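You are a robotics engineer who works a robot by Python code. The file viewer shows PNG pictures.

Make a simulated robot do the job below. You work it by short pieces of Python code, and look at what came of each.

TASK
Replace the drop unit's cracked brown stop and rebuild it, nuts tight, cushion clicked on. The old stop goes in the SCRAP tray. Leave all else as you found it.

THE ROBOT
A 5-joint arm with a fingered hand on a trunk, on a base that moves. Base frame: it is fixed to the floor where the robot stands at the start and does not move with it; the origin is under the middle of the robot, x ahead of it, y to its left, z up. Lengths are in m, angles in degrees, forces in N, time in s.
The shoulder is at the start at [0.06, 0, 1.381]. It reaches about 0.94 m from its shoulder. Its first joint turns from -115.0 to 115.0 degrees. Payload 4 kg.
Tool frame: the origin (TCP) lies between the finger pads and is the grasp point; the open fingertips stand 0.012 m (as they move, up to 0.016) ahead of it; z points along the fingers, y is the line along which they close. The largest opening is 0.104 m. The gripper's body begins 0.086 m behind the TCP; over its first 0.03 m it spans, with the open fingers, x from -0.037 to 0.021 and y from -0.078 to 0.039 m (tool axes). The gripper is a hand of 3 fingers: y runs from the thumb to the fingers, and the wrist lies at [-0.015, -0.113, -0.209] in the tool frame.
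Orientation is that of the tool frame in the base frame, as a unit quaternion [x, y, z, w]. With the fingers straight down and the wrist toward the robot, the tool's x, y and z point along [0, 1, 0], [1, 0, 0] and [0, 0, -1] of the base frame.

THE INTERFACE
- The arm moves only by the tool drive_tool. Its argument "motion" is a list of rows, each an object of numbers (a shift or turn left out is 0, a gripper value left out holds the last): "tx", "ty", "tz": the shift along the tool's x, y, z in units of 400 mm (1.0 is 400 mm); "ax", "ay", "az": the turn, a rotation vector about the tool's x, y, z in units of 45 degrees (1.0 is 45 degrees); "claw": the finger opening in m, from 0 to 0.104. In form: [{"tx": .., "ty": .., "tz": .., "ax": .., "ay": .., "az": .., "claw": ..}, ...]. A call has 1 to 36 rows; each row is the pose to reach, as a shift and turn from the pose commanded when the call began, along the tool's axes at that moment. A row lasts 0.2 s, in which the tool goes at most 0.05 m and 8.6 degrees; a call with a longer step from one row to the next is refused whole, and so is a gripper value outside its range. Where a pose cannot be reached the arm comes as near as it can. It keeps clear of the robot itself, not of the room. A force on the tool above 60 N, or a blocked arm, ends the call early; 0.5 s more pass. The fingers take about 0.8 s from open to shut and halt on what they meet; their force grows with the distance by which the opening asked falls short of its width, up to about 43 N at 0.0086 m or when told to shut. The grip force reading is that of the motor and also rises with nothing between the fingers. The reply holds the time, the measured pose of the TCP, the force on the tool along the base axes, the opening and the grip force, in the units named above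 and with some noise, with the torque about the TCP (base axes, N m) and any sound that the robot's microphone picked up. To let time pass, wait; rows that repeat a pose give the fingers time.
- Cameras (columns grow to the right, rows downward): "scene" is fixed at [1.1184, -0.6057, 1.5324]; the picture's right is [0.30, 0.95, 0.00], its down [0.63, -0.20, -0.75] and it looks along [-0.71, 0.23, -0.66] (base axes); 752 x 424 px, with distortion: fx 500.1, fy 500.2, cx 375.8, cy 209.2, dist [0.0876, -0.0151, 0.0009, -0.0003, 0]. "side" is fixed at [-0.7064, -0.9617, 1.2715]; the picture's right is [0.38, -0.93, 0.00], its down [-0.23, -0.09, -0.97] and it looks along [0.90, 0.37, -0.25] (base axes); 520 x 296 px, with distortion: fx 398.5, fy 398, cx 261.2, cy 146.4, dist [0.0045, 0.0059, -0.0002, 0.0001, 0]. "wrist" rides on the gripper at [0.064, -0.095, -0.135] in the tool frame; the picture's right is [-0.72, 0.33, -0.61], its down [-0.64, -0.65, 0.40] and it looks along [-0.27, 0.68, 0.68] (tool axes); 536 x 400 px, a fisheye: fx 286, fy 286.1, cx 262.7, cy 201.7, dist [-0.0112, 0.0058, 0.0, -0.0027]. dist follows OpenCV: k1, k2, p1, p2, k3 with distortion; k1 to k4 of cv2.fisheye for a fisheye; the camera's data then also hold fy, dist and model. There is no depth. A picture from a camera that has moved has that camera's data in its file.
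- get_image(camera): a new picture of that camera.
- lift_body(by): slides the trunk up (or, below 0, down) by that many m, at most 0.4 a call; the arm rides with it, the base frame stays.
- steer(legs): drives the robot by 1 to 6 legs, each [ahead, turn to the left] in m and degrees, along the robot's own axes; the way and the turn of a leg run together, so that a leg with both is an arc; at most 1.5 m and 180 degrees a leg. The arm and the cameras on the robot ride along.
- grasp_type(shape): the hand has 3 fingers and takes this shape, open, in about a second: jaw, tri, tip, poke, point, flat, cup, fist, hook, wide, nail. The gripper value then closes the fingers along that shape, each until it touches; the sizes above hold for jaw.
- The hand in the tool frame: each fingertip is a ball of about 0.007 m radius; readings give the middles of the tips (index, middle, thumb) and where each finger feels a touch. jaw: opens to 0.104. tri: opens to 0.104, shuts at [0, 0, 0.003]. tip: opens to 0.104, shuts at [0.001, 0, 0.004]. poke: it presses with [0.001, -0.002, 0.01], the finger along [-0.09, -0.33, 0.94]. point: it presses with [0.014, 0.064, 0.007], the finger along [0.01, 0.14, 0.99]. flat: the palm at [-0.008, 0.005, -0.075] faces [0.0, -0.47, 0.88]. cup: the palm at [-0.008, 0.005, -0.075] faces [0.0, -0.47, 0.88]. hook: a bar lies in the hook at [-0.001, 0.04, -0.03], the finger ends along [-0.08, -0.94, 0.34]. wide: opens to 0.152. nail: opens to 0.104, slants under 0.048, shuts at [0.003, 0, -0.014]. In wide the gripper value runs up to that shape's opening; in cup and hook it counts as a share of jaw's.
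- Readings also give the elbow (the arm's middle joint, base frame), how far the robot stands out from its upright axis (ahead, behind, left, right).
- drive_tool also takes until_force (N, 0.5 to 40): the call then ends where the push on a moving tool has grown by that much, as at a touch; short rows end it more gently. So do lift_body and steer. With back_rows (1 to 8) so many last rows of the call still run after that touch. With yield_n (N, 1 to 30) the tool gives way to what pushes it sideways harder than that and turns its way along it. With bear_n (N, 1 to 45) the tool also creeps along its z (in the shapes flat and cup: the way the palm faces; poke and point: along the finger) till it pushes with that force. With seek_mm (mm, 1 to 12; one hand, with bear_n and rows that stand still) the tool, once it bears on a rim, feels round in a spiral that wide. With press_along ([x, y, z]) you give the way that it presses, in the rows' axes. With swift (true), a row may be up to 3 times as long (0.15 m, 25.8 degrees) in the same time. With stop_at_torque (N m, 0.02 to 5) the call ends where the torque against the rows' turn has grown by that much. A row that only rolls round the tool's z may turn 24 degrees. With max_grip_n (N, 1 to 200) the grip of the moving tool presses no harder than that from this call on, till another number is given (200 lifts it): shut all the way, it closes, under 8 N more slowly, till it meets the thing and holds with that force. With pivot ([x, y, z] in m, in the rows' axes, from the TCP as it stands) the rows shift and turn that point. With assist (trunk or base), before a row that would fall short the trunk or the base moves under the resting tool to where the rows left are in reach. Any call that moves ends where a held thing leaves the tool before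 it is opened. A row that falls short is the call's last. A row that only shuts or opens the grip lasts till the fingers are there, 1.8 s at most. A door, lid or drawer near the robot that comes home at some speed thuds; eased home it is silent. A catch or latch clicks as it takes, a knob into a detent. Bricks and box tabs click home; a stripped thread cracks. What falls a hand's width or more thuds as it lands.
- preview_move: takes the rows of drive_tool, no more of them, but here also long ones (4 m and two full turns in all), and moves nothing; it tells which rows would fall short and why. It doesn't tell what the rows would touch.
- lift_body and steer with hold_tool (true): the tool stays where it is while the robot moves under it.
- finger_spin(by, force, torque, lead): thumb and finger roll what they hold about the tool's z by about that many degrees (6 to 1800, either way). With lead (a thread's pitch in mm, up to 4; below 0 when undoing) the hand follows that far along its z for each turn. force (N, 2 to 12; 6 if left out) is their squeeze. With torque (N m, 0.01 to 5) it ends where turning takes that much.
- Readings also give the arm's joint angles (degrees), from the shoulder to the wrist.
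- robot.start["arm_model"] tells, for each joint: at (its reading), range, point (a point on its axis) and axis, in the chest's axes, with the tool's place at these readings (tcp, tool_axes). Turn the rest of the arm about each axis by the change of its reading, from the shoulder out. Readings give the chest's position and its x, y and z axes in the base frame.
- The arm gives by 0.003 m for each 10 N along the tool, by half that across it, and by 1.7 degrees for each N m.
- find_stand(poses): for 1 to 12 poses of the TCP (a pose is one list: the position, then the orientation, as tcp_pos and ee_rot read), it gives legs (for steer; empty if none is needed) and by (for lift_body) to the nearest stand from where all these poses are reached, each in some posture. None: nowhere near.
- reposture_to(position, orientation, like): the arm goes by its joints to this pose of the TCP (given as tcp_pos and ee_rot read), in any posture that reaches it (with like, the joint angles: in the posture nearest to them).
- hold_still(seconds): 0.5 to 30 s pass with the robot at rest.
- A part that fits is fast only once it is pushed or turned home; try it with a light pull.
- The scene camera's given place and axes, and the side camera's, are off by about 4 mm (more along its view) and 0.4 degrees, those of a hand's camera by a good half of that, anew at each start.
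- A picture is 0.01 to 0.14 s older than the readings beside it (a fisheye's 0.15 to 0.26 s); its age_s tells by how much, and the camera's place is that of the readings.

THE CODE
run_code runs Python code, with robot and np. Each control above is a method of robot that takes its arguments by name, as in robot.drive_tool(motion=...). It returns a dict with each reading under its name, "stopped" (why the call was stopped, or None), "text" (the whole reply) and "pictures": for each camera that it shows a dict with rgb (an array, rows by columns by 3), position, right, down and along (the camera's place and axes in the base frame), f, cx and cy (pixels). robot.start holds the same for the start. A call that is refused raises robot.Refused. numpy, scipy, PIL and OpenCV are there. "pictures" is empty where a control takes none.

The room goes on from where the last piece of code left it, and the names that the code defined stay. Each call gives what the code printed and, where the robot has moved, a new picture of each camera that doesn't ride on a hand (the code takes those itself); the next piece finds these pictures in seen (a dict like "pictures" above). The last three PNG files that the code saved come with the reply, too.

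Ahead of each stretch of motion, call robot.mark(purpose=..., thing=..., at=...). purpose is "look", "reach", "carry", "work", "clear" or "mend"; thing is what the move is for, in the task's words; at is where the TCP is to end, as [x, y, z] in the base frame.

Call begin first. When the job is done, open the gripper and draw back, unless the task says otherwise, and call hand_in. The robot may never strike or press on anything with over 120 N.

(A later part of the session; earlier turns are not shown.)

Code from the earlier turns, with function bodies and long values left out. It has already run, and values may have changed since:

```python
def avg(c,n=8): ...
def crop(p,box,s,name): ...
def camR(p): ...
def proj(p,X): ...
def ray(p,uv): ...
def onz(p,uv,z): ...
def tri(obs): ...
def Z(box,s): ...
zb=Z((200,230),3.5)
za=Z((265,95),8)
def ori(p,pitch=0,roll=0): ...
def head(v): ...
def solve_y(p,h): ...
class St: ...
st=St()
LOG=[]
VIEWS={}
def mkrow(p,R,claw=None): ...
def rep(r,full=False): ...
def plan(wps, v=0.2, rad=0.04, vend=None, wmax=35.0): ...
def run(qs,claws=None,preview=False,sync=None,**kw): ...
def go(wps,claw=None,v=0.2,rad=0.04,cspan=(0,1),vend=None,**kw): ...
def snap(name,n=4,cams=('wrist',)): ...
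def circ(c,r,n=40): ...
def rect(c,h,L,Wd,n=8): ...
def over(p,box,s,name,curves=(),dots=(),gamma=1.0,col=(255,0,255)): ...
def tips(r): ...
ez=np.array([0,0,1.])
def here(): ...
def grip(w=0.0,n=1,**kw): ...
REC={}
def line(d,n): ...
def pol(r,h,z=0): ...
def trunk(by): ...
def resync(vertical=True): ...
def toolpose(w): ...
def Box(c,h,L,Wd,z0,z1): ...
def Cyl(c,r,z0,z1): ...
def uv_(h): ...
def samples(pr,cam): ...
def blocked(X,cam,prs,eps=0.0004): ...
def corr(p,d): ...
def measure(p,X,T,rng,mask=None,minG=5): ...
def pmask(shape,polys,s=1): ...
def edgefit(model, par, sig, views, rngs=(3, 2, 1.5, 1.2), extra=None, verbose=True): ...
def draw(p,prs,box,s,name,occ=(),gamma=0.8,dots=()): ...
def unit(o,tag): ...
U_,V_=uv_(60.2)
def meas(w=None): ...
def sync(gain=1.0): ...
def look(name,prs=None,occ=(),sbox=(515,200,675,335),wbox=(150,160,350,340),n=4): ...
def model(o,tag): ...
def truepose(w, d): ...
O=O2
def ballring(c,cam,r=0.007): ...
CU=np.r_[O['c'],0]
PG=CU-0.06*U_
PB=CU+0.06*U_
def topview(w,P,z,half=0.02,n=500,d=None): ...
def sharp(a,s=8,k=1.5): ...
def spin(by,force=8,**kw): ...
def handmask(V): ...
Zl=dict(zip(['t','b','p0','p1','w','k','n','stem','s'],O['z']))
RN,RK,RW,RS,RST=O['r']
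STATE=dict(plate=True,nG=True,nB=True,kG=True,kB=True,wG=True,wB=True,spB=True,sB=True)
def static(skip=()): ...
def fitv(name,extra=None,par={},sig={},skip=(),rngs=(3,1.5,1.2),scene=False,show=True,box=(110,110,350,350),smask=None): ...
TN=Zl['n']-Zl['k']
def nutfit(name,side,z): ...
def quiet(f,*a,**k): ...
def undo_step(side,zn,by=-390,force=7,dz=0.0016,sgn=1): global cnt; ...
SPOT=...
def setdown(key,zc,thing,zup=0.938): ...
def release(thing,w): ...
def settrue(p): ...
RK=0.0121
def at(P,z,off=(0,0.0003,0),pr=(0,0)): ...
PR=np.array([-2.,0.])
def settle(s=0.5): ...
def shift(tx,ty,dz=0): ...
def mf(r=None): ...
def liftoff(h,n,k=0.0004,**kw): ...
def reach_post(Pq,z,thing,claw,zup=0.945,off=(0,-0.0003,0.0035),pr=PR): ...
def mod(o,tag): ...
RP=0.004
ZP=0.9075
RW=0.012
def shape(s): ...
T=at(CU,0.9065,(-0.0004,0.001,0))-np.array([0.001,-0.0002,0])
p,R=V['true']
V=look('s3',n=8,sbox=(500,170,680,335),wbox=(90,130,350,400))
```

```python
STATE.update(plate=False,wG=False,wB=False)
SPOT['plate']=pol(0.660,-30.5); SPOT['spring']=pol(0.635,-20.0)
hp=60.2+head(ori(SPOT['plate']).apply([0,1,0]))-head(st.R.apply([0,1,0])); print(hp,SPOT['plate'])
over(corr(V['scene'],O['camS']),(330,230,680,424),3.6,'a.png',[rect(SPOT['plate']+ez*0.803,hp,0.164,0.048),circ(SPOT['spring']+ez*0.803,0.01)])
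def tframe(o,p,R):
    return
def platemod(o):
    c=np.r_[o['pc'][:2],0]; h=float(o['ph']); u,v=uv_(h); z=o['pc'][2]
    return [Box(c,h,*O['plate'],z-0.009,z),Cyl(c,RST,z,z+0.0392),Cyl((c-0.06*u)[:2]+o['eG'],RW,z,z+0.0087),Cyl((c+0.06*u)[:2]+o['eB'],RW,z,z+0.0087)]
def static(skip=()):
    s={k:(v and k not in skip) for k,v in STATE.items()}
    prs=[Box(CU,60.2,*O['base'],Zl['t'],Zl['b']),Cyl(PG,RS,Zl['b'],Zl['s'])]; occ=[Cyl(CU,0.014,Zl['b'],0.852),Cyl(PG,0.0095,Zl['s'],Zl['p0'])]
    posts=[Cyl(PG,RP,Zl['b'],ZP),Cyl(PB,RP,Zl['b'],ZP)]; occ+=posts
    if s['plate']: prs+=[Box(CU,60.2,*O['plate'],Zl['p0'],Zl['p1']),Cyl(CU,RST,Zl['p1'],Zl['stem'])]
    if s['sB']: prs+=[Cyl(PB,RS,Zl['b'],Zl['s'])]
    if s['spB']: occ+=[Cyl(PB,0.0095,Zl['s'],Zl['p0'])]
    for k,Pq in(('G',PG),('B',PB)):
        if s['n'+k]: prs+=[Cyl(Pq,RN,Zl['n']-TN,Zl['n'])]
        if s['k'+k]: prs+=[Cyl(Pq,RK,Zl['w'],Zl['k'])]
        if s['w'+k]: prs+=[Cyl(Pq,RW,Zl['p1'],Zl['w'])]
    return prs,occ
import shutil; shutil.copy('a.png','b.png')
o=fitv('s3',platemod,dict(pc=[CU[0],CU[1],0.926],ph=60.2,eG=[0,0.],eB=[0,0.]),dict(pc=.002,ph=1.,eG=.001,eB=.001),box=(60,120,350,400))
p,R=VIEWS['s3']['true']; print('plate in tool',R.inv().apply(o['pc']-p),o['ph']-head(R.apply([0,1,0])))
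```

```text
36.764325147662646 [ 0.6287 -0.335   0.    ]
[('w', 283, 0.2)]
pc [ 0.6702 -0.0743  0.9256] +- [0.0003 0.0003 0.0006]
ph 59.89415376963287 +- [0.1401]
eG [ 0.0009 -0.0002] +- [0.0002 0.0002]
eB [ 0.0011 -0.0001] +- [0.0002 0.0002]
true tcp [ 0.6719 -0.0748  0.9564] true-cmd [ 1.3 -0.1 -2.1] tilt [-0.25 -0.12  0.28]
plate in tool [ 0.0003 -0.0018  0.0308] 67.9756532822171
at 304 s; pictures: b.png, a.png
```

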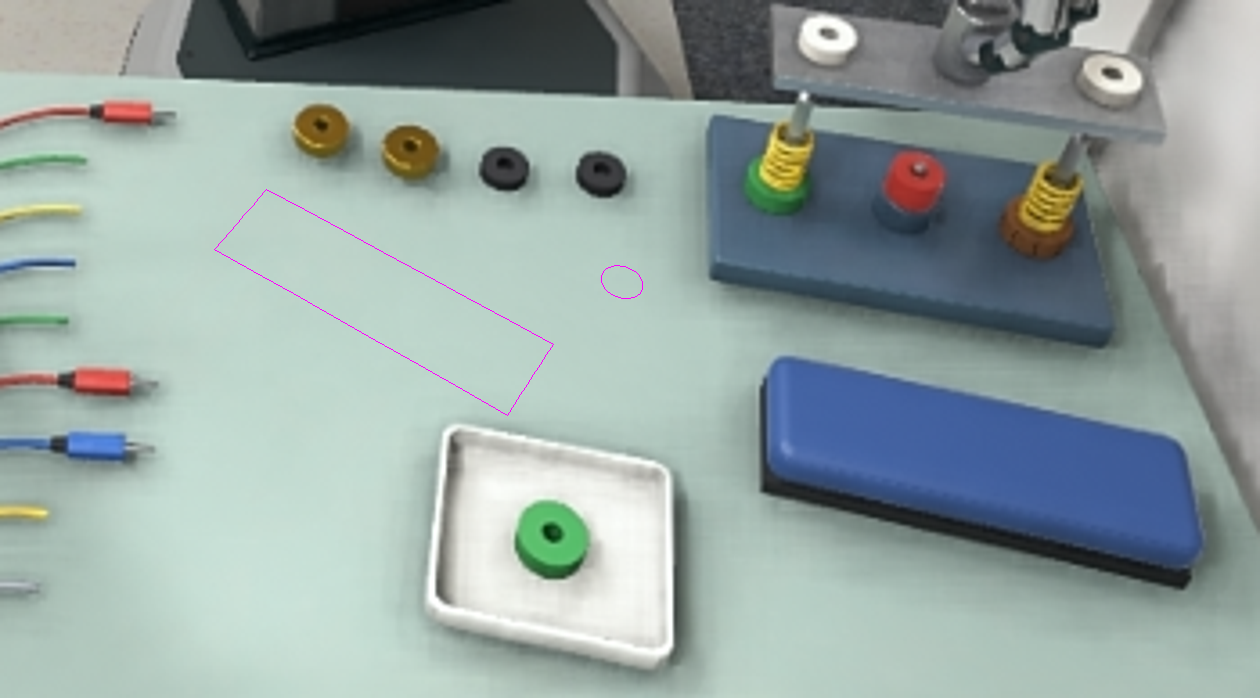

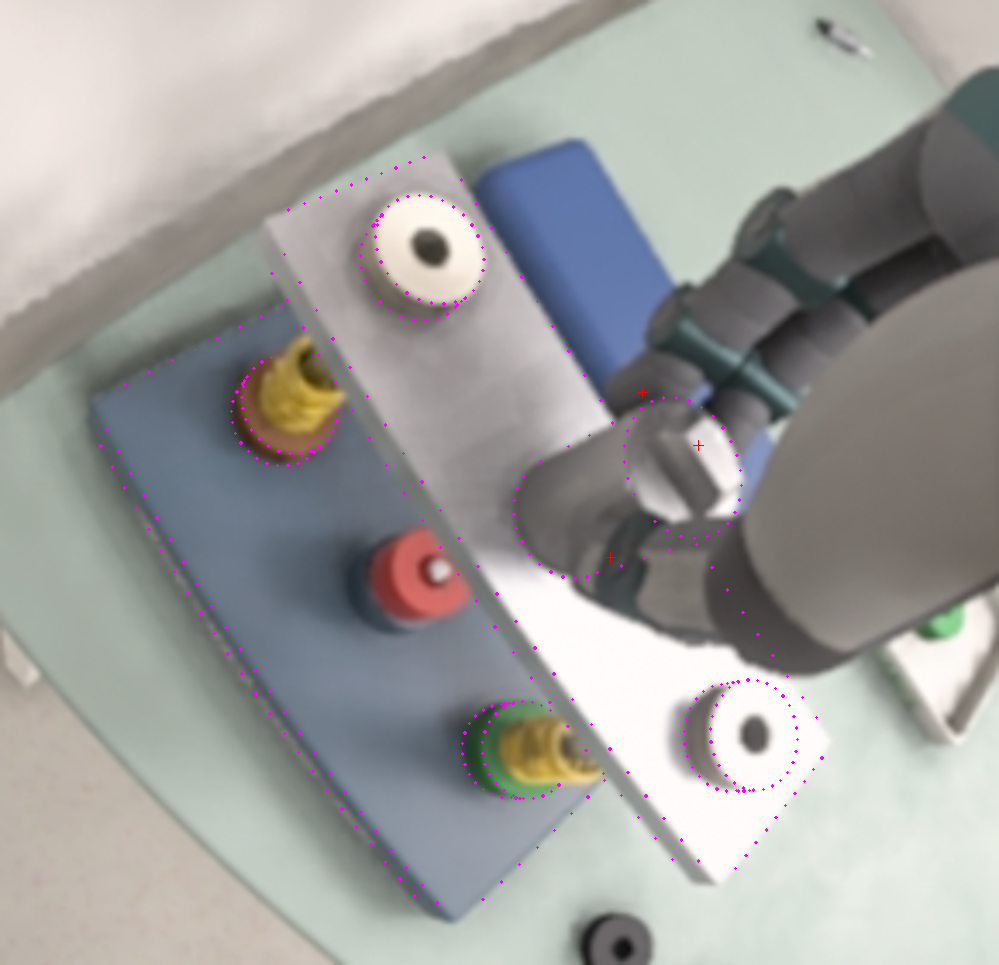

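```python
SPOT['plate']=pol(0.653,-31.5); s=SPOT['plate']; p=st.p.copy(); b=np.r_[s[:2],p[2]+0.004]
robot.mark(purpose='carry',thing='plate',at=np.r_[s[:2],0.843].tolist())
go([p+(b-p)*0.8,np.r_[s[:2],0.90],np.r_[s[:2],0.850]],rad=[0.04,0.03],v=0.12)
r=run(line([0,0,-0.012],6),until_force=4)
REC['plate_table']=(here().copy(),LOG[-1])
V=look('s4',n=6,sbox=(360,220,560,380),wbox=(90,130,350,400))
```

```text
t 307.5 tcp [ 0.6167 -0.342   0.8503] d(mm) [-0.1 -0.8  0.3] dR [-0.1  0.1  0.2] F [0.7, -0.3, -3.4] T [0.0, 0.01, -0.01] w 0.0139 g 20.0 stop None
    fingertips: [[0.0091, 0.0138, 0.0043], [-0.0095, 0.0142, 0.0053], [0.0009, -0.0181, 0.0028]]
    touch: [[0.006, 0.0118, 0.0038], [-0.0069, 0.0099, 0.0046], [0.0013, -0.0133, 0.0023]]
    joints allow a turn about the tool's z of: [0.0, 0.0]
t 309.3 tcp [ 0.617  -0.3421  0.8405] d(mm) [ 0.2 -0.9  2.5] dR [-0.3 -0.   0.2] F [0.3, -0.7, -1.4] T [-0.02, -0.01, 0.04] w 0.0136 g 20.1 stop stopped in row 6: the force on the tool changed by as much as was asked; the commanded pose now lies on the row's line, as far along as the tool got
    fingertips: [[0.0091, 0.0138, 0.0043], [-0.0095, 0.0142, 0.0053], [-0.0011, -0.0183, 0.0038]]
    touch: [[0.006, 0.0112, 0.0043], [-0.0071, 0.0094, 0.0045], [-0.0016, -0.0132, 0.0031]]
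    joints allow a turn about the tool's z of: [0.0, 0.0]
    stopped in row 6: the force on the tool changed by as much as was asked; the commanded pose now lies on the row's line, as far along as the tool got
cam-derived tcp [ 0.6177 -0.3427  0.8413]
at 309 s; pictures: scene, side, a.png, b.png
```

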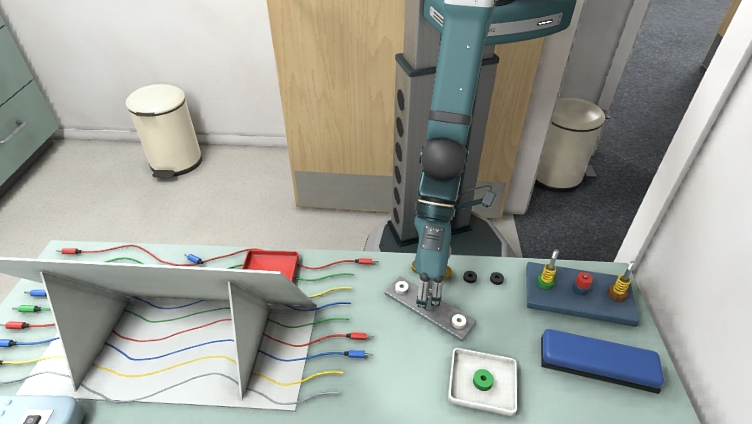

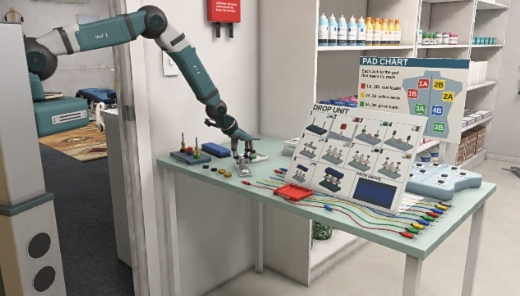

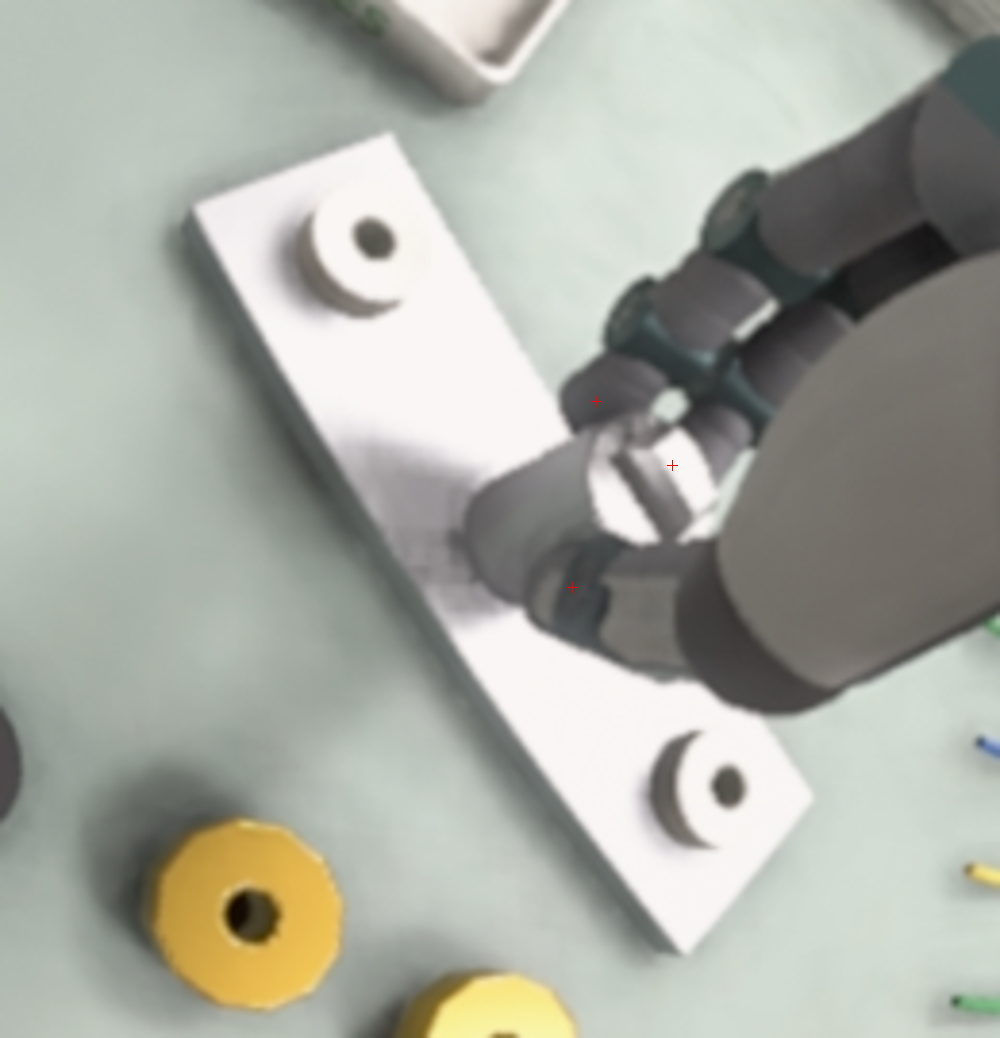

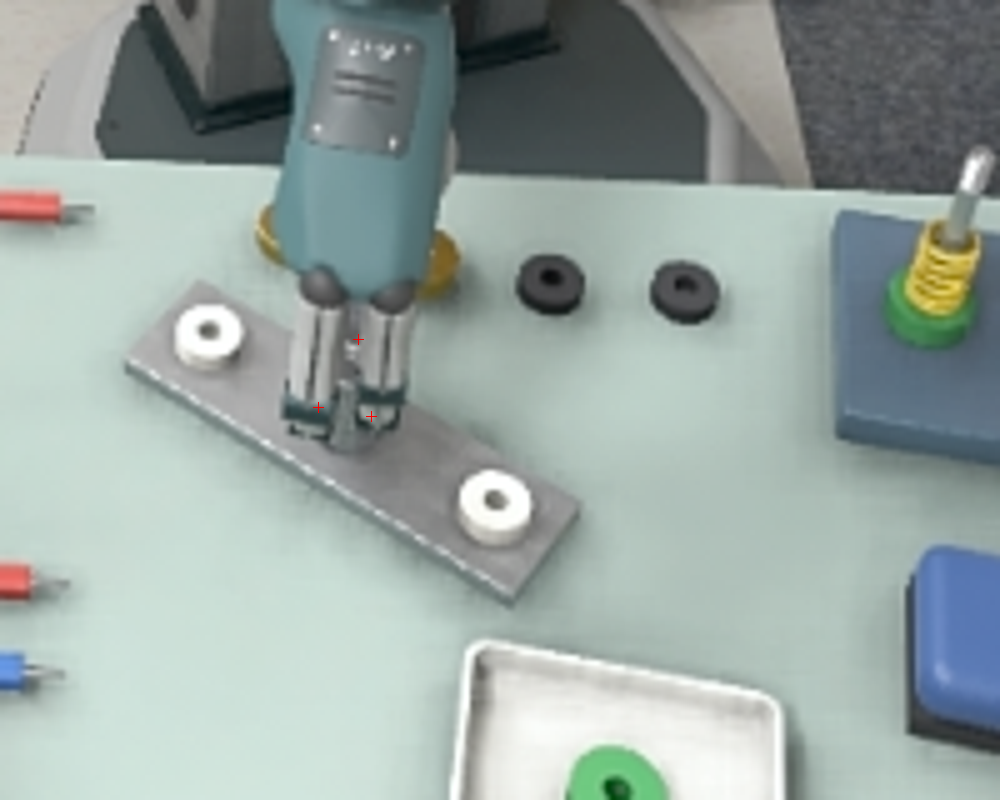

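```python
V=VIEWS['s4']; V['scene']=avg('scene',12); V['side']=avg('side',12)
def mod(o,tag):
    zs,zsp,zp=o['zz']; prs=[Box(CU,60.2,*O['base'],Zl['t'],Zl['b'])]
    for q,e in((PG,o['eG']),(PB,o['eB'])): prs+=[Cyl(q,o['rr'][0],Zl['b'],zs),Cyl(q[:2]+e,o['rr'][1],zs,zsp),Cyl(q,RP,zsp,zp)]
    prs+=[Cyl(o['ns'][:2],o['rr'][0],o['ns'][2],o['ns'][2]+zs-Zl['b'])]
    return prs,[]
o=edgefit(mod,dict(zz=[0.8337,0.866,0.9075],rr=[0.0146,0.0098],eG=[0,0.],eB=[0,0.],ns=[0.7745,-0.3175,0.806],camS=O['camS'],camD=O['camD']),dict(zz=.002,rr=.001,eG=.0006,eB=.0006,ns=[.004,.004,.002]),[(V['scene'],['camS'],None,'s'),(V['side'],['camD'],None,'d')],rngs=(2,1.5,1.2))
draw(corr(V['scene'],O['camS']),mod(o,0)[0],(520,240,650,330),9,'a.png'); draw(corr(V['scene'],O['camS']),mod(o,0)[0],(440,340,530,424),10,'b.png')
over(V['scene'],(600,250,645,310),18,'c.png')
NS=o['ns'].copy()
cS=corr(V['scene'],O['camS']); cD=corr(V['side'],O['camD'])
K=[onz(cD,za(*uv),0.8185) for uv in [(68,765),(255,820),(385,768),(205,712)]]; print(np.array(K),np.mean(K,0))
print(tri([(cS,zb(343,77)),(cD,za(68,765))]),tri([(cS,zb(167,70)),(cD,za(255,820))]))
```

```text
[('s', 412, 0.37), ('d', 404, 0.32)]
zz [0.8345 0.8667 0.9068] +- [0.0003 0.0004 0.0003]
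rr [0.0146 0.0087] +- [0.0001 0.0002]
eG [ 0.0004 -0.0004] +- [0.0003 0.0003]
eB [-0.0004 -0.0003] +- [0.0003 0.0004]
ns [ 0.7752 -0.3182  0.8047] +- [0.0005 0.0004 0.0008]
[[ 0.4164 -0.544   0.8185]
 [ 0.3885 -0.6306  0.8185]
 [ 0.4617 -0.6617  0.8185]
 [ 0.4967 -0.5749  0.8185]] [ 0.4408 -0.6028  0.8185]
(array([ 0.4228, -0.5411,  0.816 ]), [[-0.2, 0.1], [-0.1, -0.0]]) (array([ 0.3889, -0.6318,  0.8182]), [[0.6, -0.3], [0.4, 0.1]])
at 309 s; pictures: a.png, b.png, c.png
```

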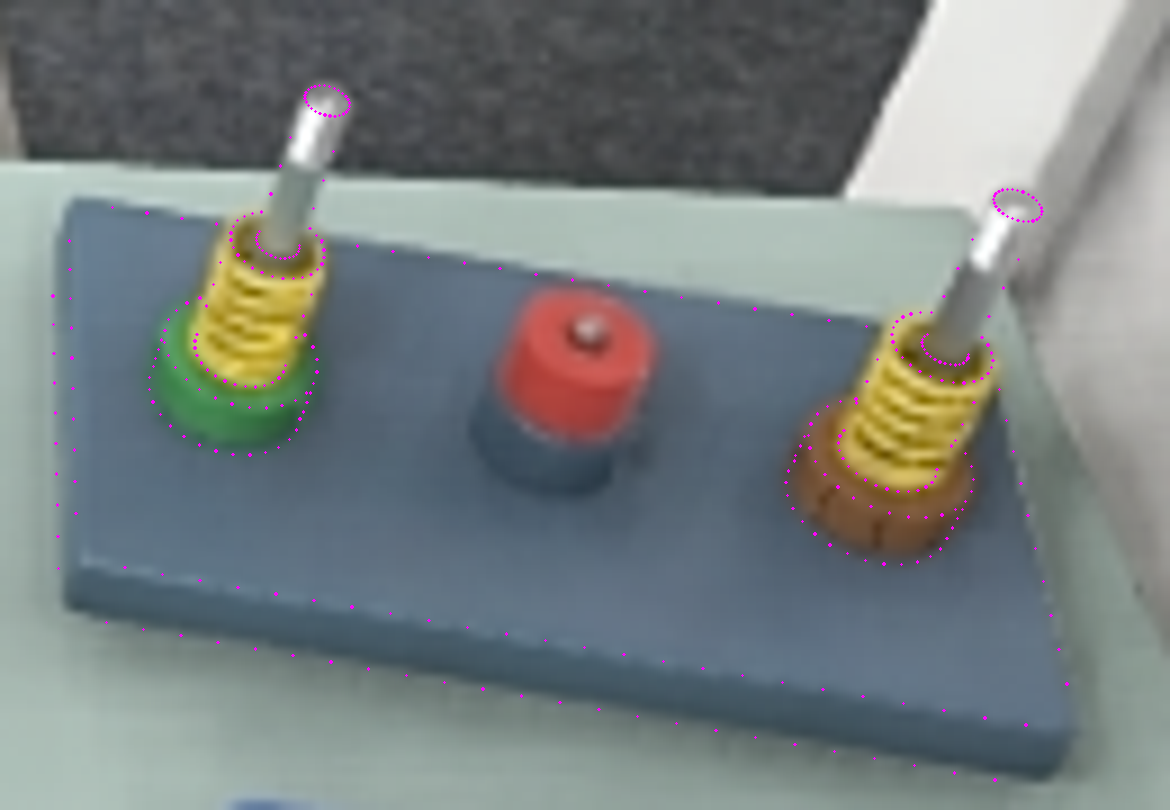

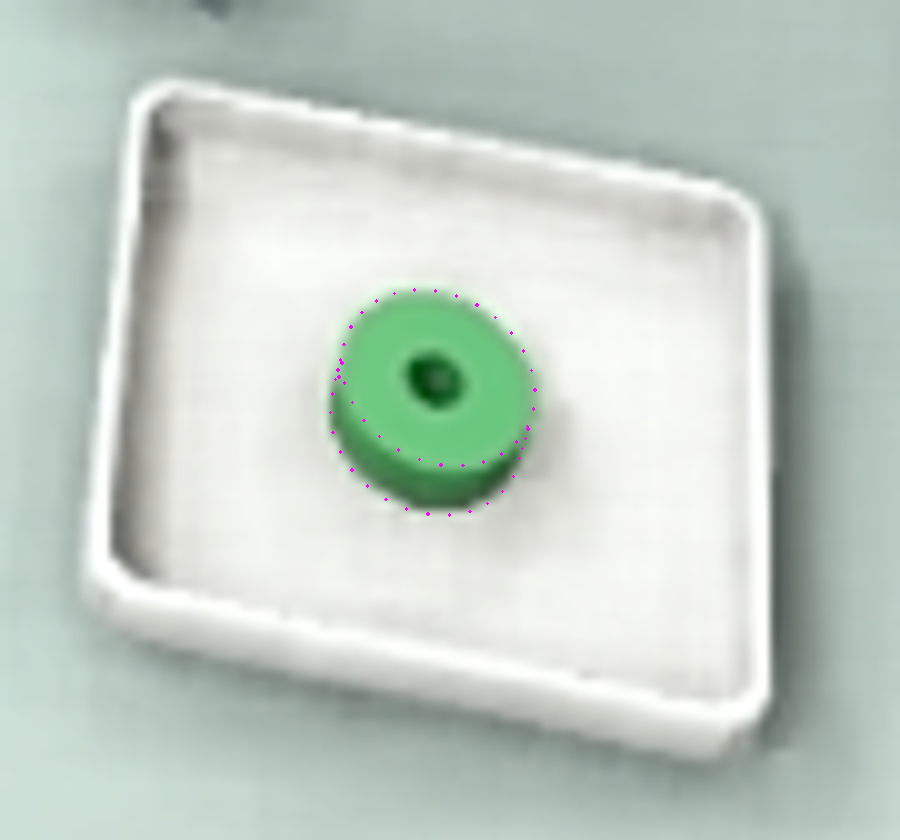

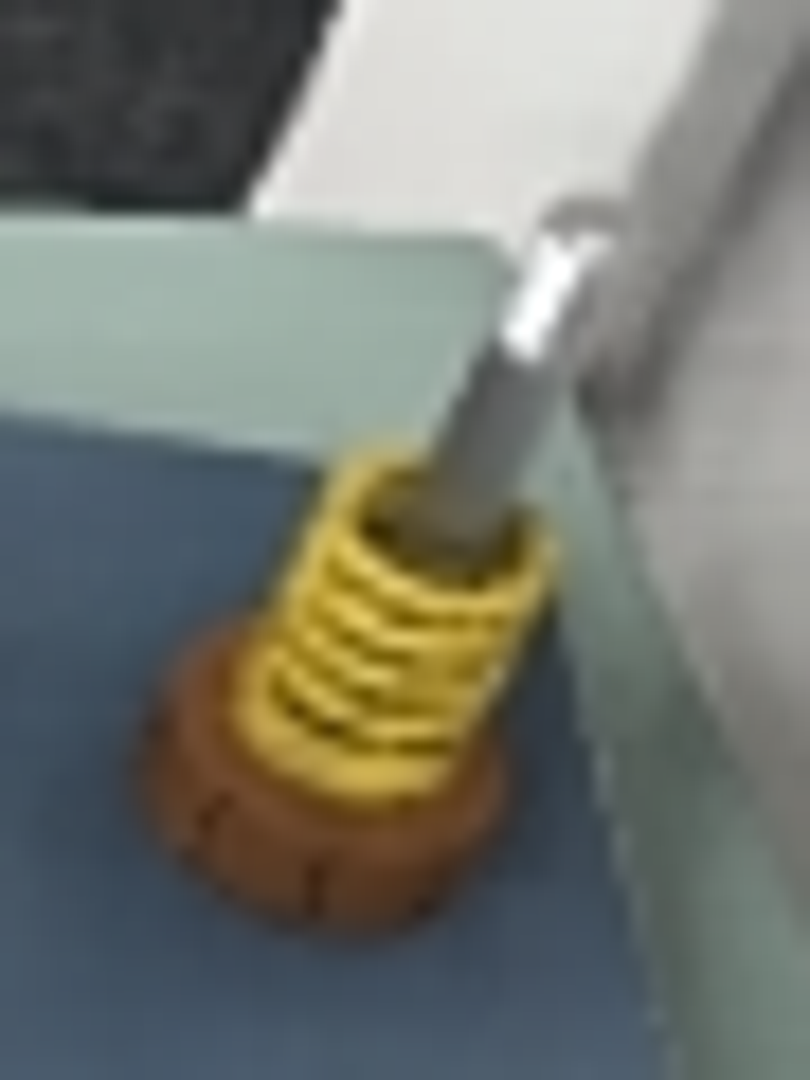

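```python
settrue([st.p[0],st.p[1],0.8409]); RSP=0.009
release('plate',0.042)
def reach_post(Pq,z,thing,claw,zup=0.935,off=(0,-0.0003,0.0035),pr=PR,rise=0.05,err=(0.0008,-0.0002,0),**kw):
    T=at(Pq,z,off,pr)-np.array(err); robot.mark(purpose='reach',thing=thing,at=T.tolist())
    p=st.p.copy(); a=np.r_[p[:2],zup]; b=np.r_[T[:2],zup]; ua=(a-CU)@U_; ub=(b-CU)@U_
    f=np.clip((-0.105-ua)/(ub-ua),0.15,0.9)
    return go([(np.r_[p[:2],p[2]+rise],st.pr),(a+(b-a)*f,pr),(b,pr),(T,pr)],rad=[0.025,0.04,0.016],v=0.18,claw=claw,cspan=(0.25,0.6),**kw)
reach_post(PB,0.8545,'spring',0.036,zup=0.938,off=(-0.0004,0,0),pr=np.array([0.,0]),rise=0.06)
settle()
V=look('t1',sbox=(540,190,700,335)); o=fitv('t1',box=(130,150,350,370))
```

```text
t 310.5 tcp [ 0.617  -0.3421  0.8404] d(mm) [ 0.2 -0.9 -0.5] dR [-0.3 -0.   0.2] F [-0.6, -1.0, -0.4] T [0.03, 0.02, -0.01] w 0.0416 g 0.0 stop None
    mean force: [-0.05, 0.26, -0.36]
    fingertips: [[0.0092, 0.028, 0.0035], [-0.0091, 0.028, 0.0044], [0.0009, -0.0286, 0.0036]]
    joints allow a turn about the tool's z of: [0.0, 0.0]
t 314.1 tcp [ 0.7012 -0.0218  0.8525] d(mm) [ 0.8  0.4 -2. ] dR [-0.1 -0.1  0.3] F [-0.3, 0.2, -0.5] T [0.0, 0.0, 0.0] w 0.0358 g 0.2 stop None
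    fingertips: [[0.0086, 0.0252, 0.0045], [-0.009, 0.025, 0.0042], [0.0009, -0.0261, 0.0031]]
    joints allow a turn about the tool's z of: [0.0, 0.0]
t 314.6 tcp [ 0.7012 -0.0217  0.8528] d(mm) [ 0.8  0.5 -1.7] dR [-0.  -0.2  0.3] F [0.2, -0.4, -0.5] T [0.02, 0.02, 0.02] w 0.0358 g 0.1 stop None
    mean force: [0.01, -0.09, -0.12]
    fingertips: [[0.0086, 0.0252, 0.0045], [-0.009, 0.025, 0.0042], [0.0009, -0.0261, 0.0031]]
cam-derived tcp [ 0.7017 -0.022   0.8533]
[('w', 81, 0.49)]
true tcp [ 0.7016 -0.0222  0.8509] true-cmd [ 1.2 -0.  -3.6] tilt [-0.12 -0.1   0.07]
post B in tool (mm) [-0.61 -0.41]
at 315 s; pictures: scene, side, b.png, a.png
```

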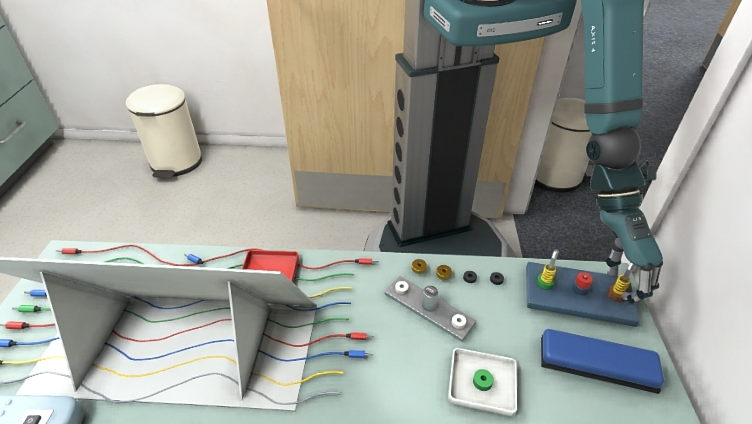

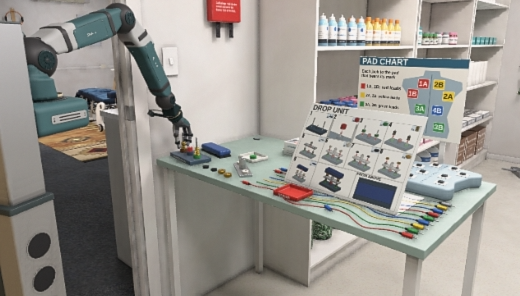

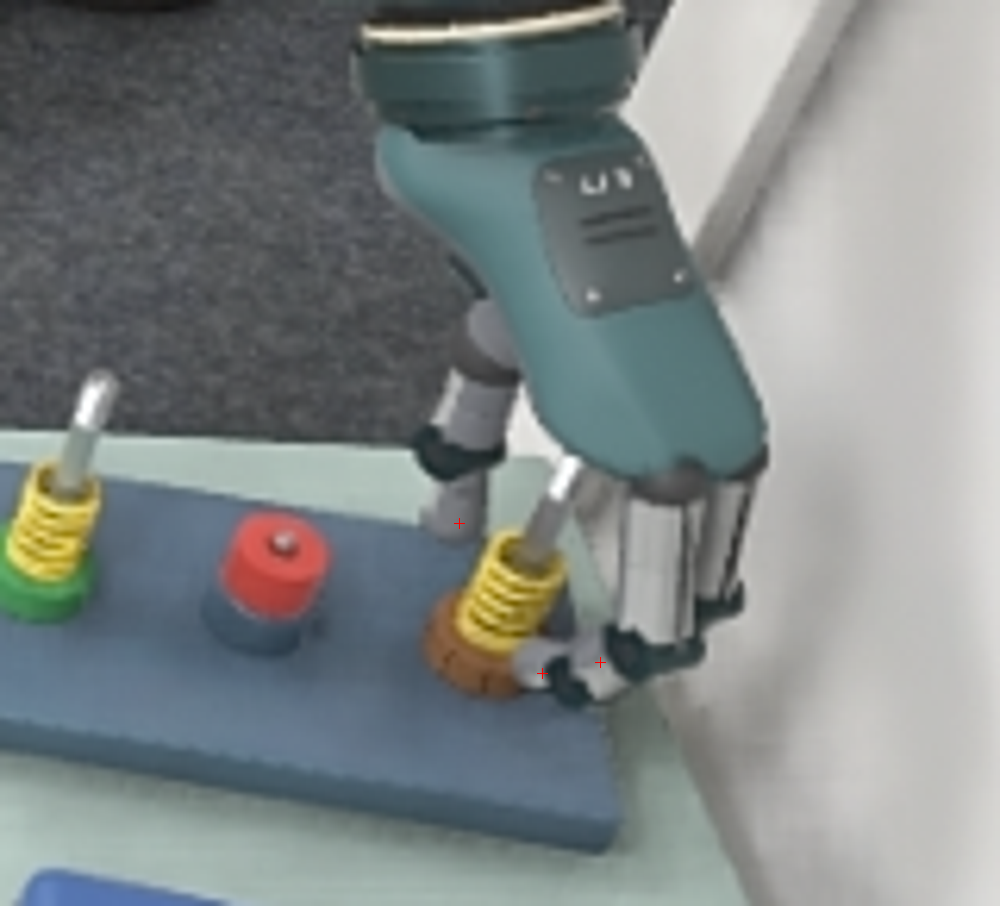

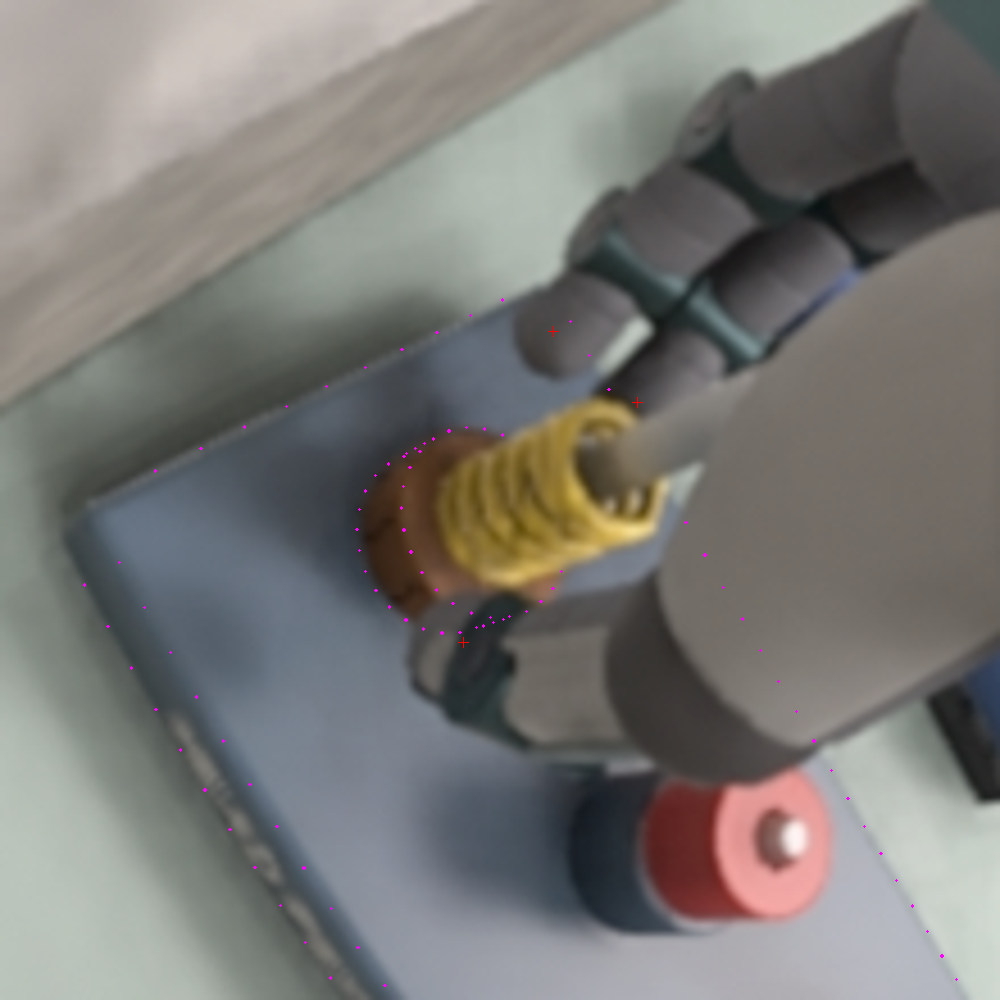

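```python
run([here()],[0.026]); grip(0.0,max_grip_n=6)
snap('t2',3,cams=('wrist','scene'))
robot.mark(purpose='carry',thing='spring',at=np.r_[SPOT['spring'][:2],0.822].tolist())
REC['spring_on']=(here().copy(),LOG[-1])
r=liftoff(0.010,2,k=0.0008,until_force=5)
print(mf())
V=look('t3',n=4,sbox=(570,210,690,320),wbox=(170,180,330,340))
```

```text
t 315.5 tcp [ 0.7012 -0.0218  0.8528] d(mm) [ 0.8  0.4 -1.7] dR [-0.  -0.2  0.3] F [-0.1, 0.5, 0.1] T [-0.02, 0.01, -0.01] w 0.0268 g 0.0 stop None
    mean force: [-0.05, -0.09, -0.02]
    fingertips: [[0.0079, 0.0207, 0.0037], [-0.0097, 0.0203, 0.0038], [0.0006, -0.0211, 0.0027]]
    joints allow a turn about the tool's z of: [0.0, 0.0]
t 316.6 tcp [ 0.7013 -0.0217  0.853 ] d(mm) [ 0.9  0.5 -1.5] dR [-0.  -0.2  0.3] F [0.0, -0.4, 1.2] T [0.01, 0.03, -0.03] w 0.0111 g 2.9 stop None
    mean force: [-0.02, -0.11, 0.24]
    fingertips: [[0.0094, 0.0108, 0.0044], [-0.009, 0.0132, 0.0041], [0.0002, -0.0161, 0.003]]
    touch: [[0.0051, 0.0068, 0.0039], [-0.0063, 0.0083, 0.0033], [-0.0002, -0.0095, 0.0029]]
    joints allow a turn about the tool's z of: [0.0, 0.0]
t 317.5 tcp [ 0.7017 -0.0222  0.8628] d(mm) [ 1.3  0.1 -1.7] dR [-0.2 -0.2  0.1] F [0.7, 0.2, -0.4] T [0.0, -0.04, 0.03] w 0.012 g 4.1 stop None
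    fingertips: [[0.008, 0.011, 0.0043], [-0.0091, 0.0133, 0.0054], [0.0002, -0.0147, 0.0043]]
    touch: [[0.0047, 0.0077, 0.0039], [-0.0063, 0.0084, 0.0044], [0.0002, -0.009, 0.0033]]
    joints allow a turn about the tool's z of: [0.0, 0.0]
[ 0.7  0.2 -0.4]
cam-derived tcp [ 0.7014 -0.0228  0.8635]
at 318 s; pictures: scene, side, a.png, b.png
```

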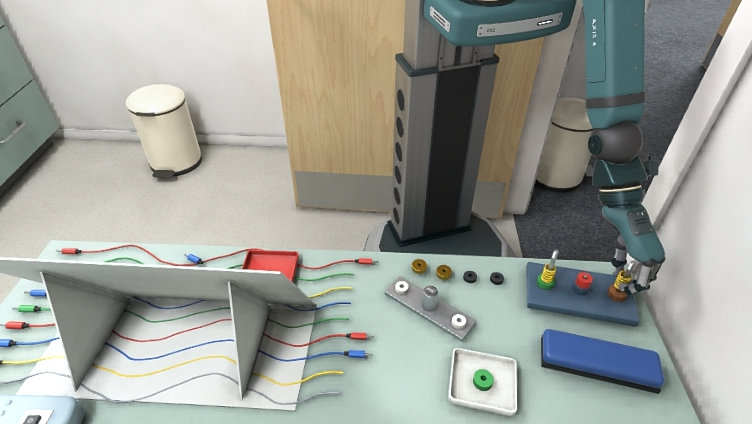

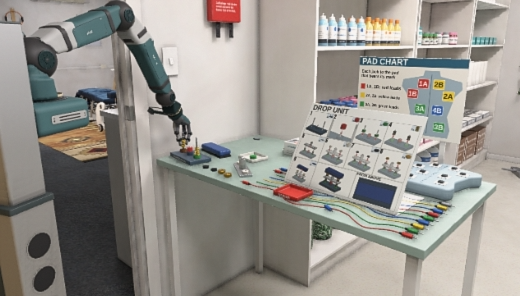

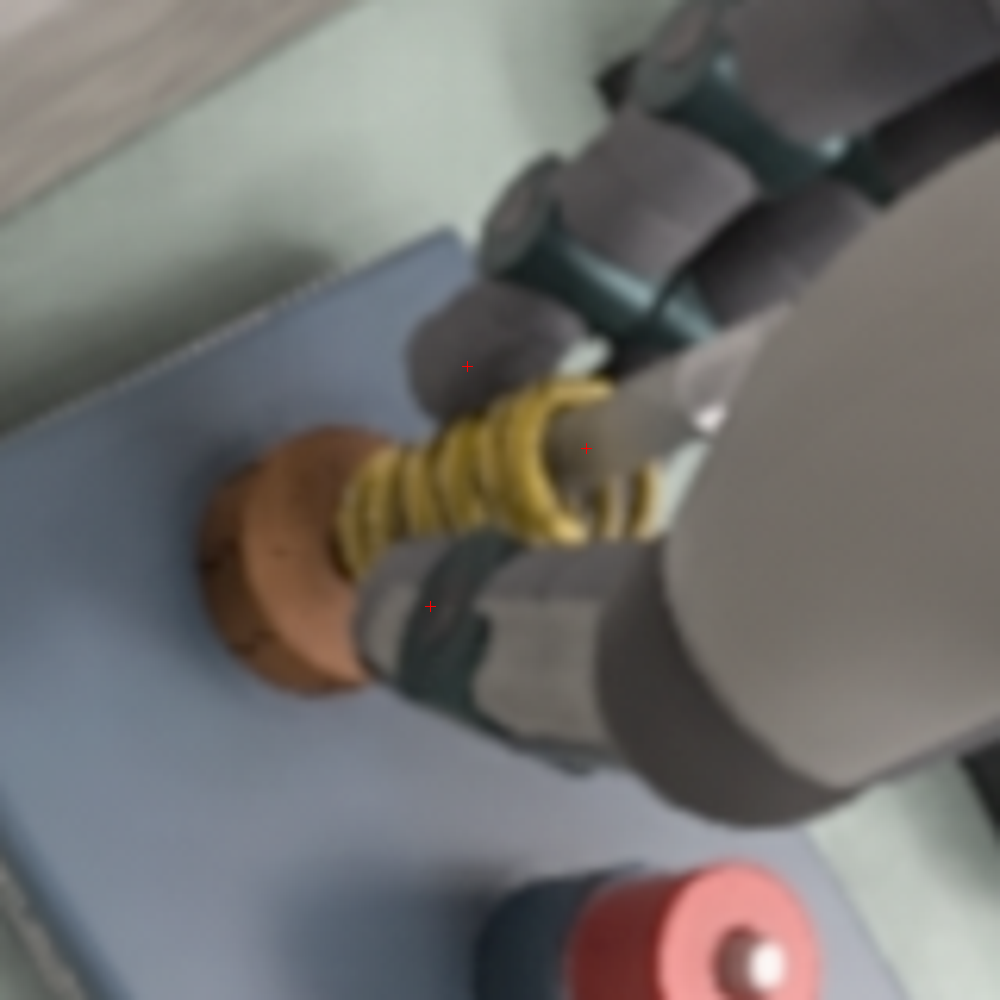

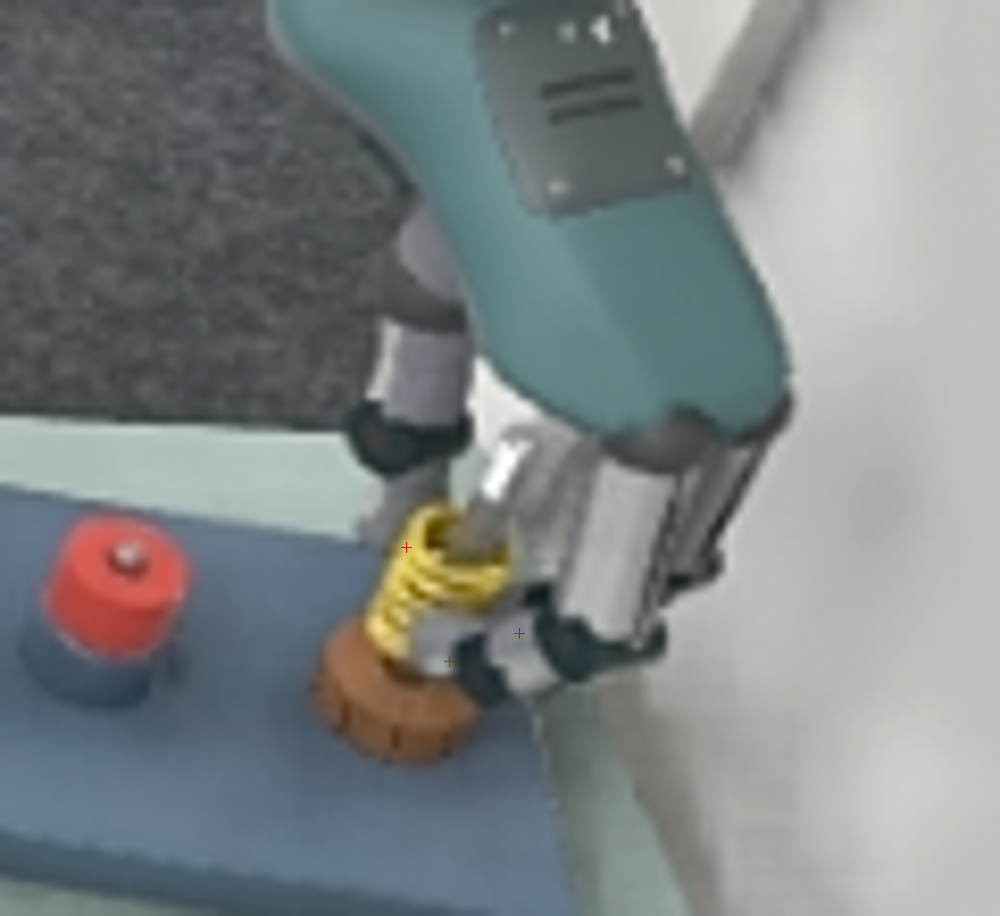

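```python
STATE['spB']=False
s=SPOT['spring']; p=st.p.copy()
go([np.r_[p[:2],0.938]],v=0.06)
snap('t4',4,cams=('wrist','scene'))
if 'touch' in st.r and st.r['gripper_width']>0.006:
    r=setdown('spring',0.8215,'spring',zup=0.944)
V=look('t5',n=4,sbox=(440,230,560,340),wbox=(170,180,330,340))
over(VIEWS['t4']['wrist'],(100,150,340,390),4,'c.png')
```

```text
t 319.4 tcp [ 0.7002 -0.0231  0.9387] d(mm) [-0.2 -0.8  0.7] dR [-0.2 -0.2  0.1] F [-0.2, -0.2, -0.1] T [-0.02, -0.01, 0.02] w 0.0107 g 5.0 stop None
    fingertips: [[0.008, 0.011, 0.0043], [-0.0086, 0.012, 0.0038], [0.0, -0.0153, 0.0037]]
    touch: [[0.0048, 0.0079, 0.004], [-0.0061, 0.0086, 0.0041], [0.0001, -0.0101, 0.0021]]
    joints allow a turn about the tool's z of: [0.0, 0.0]
t 322.1 tcp [ 0.6562 -0.2177  0.8272] d(mm) [-0.5 -0.5 -0.3] dR [-0.  -0.2  0. ] F [-0.4, 0.0, 0.0] T [0.02, -0.02, 0.05] w 0.0098 g 5.4 stop None
    fingertips: [[0.0089, 0.0116, 0.004], [-0.0076, 0.0122, 0.0034], [-0.0004, -0.015, 0.0036]]
    touch: [[0.0052, 0.0072, 0.0037], [-0.005, 0.0087, 0.0037], [0.0, -0.0099, 0.0026]]
    joints allow a turn about the tool's z of: [0.0, 0.0]
t 323.7 tcp [ 0.6565 -0.2169  0.8205] d(mm) [-0.2  0.3  4. ] dR [-0.  -0.2  0. ] F [0.6, -0.8, 0.0] T [-0.01, 0.02, 0.0] w 0.0093 g 5.6 stop stopped in row 5: the force on the tool changed by as much as was asked; the commanded pose now lies on the row's line, as far along as the tool got
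    fingertips: [[0.0081, 0.0109, 0.0048], [-0.0076, 0.0122, 0.0034], [0.0005, -0.0145, 0.0031]]
    touch: [[0.0052, 0.0074, 0.0035], [-0.005, 0.008, 0.0034], [-0.0006, -0.01, 0.0029]]
    joints allow a turn about the tool's z of: [0.0, 0.0]
    stopped in row 5: the force on the tool changed by as much as was asked; the commanded pose now lies on the row's line, as far along as the tool got
cam-derived tcp [ 0.6575 -0.2179  0.8202]
at 324 s; pictures: scene, side, a.png, b.png, c.png
```

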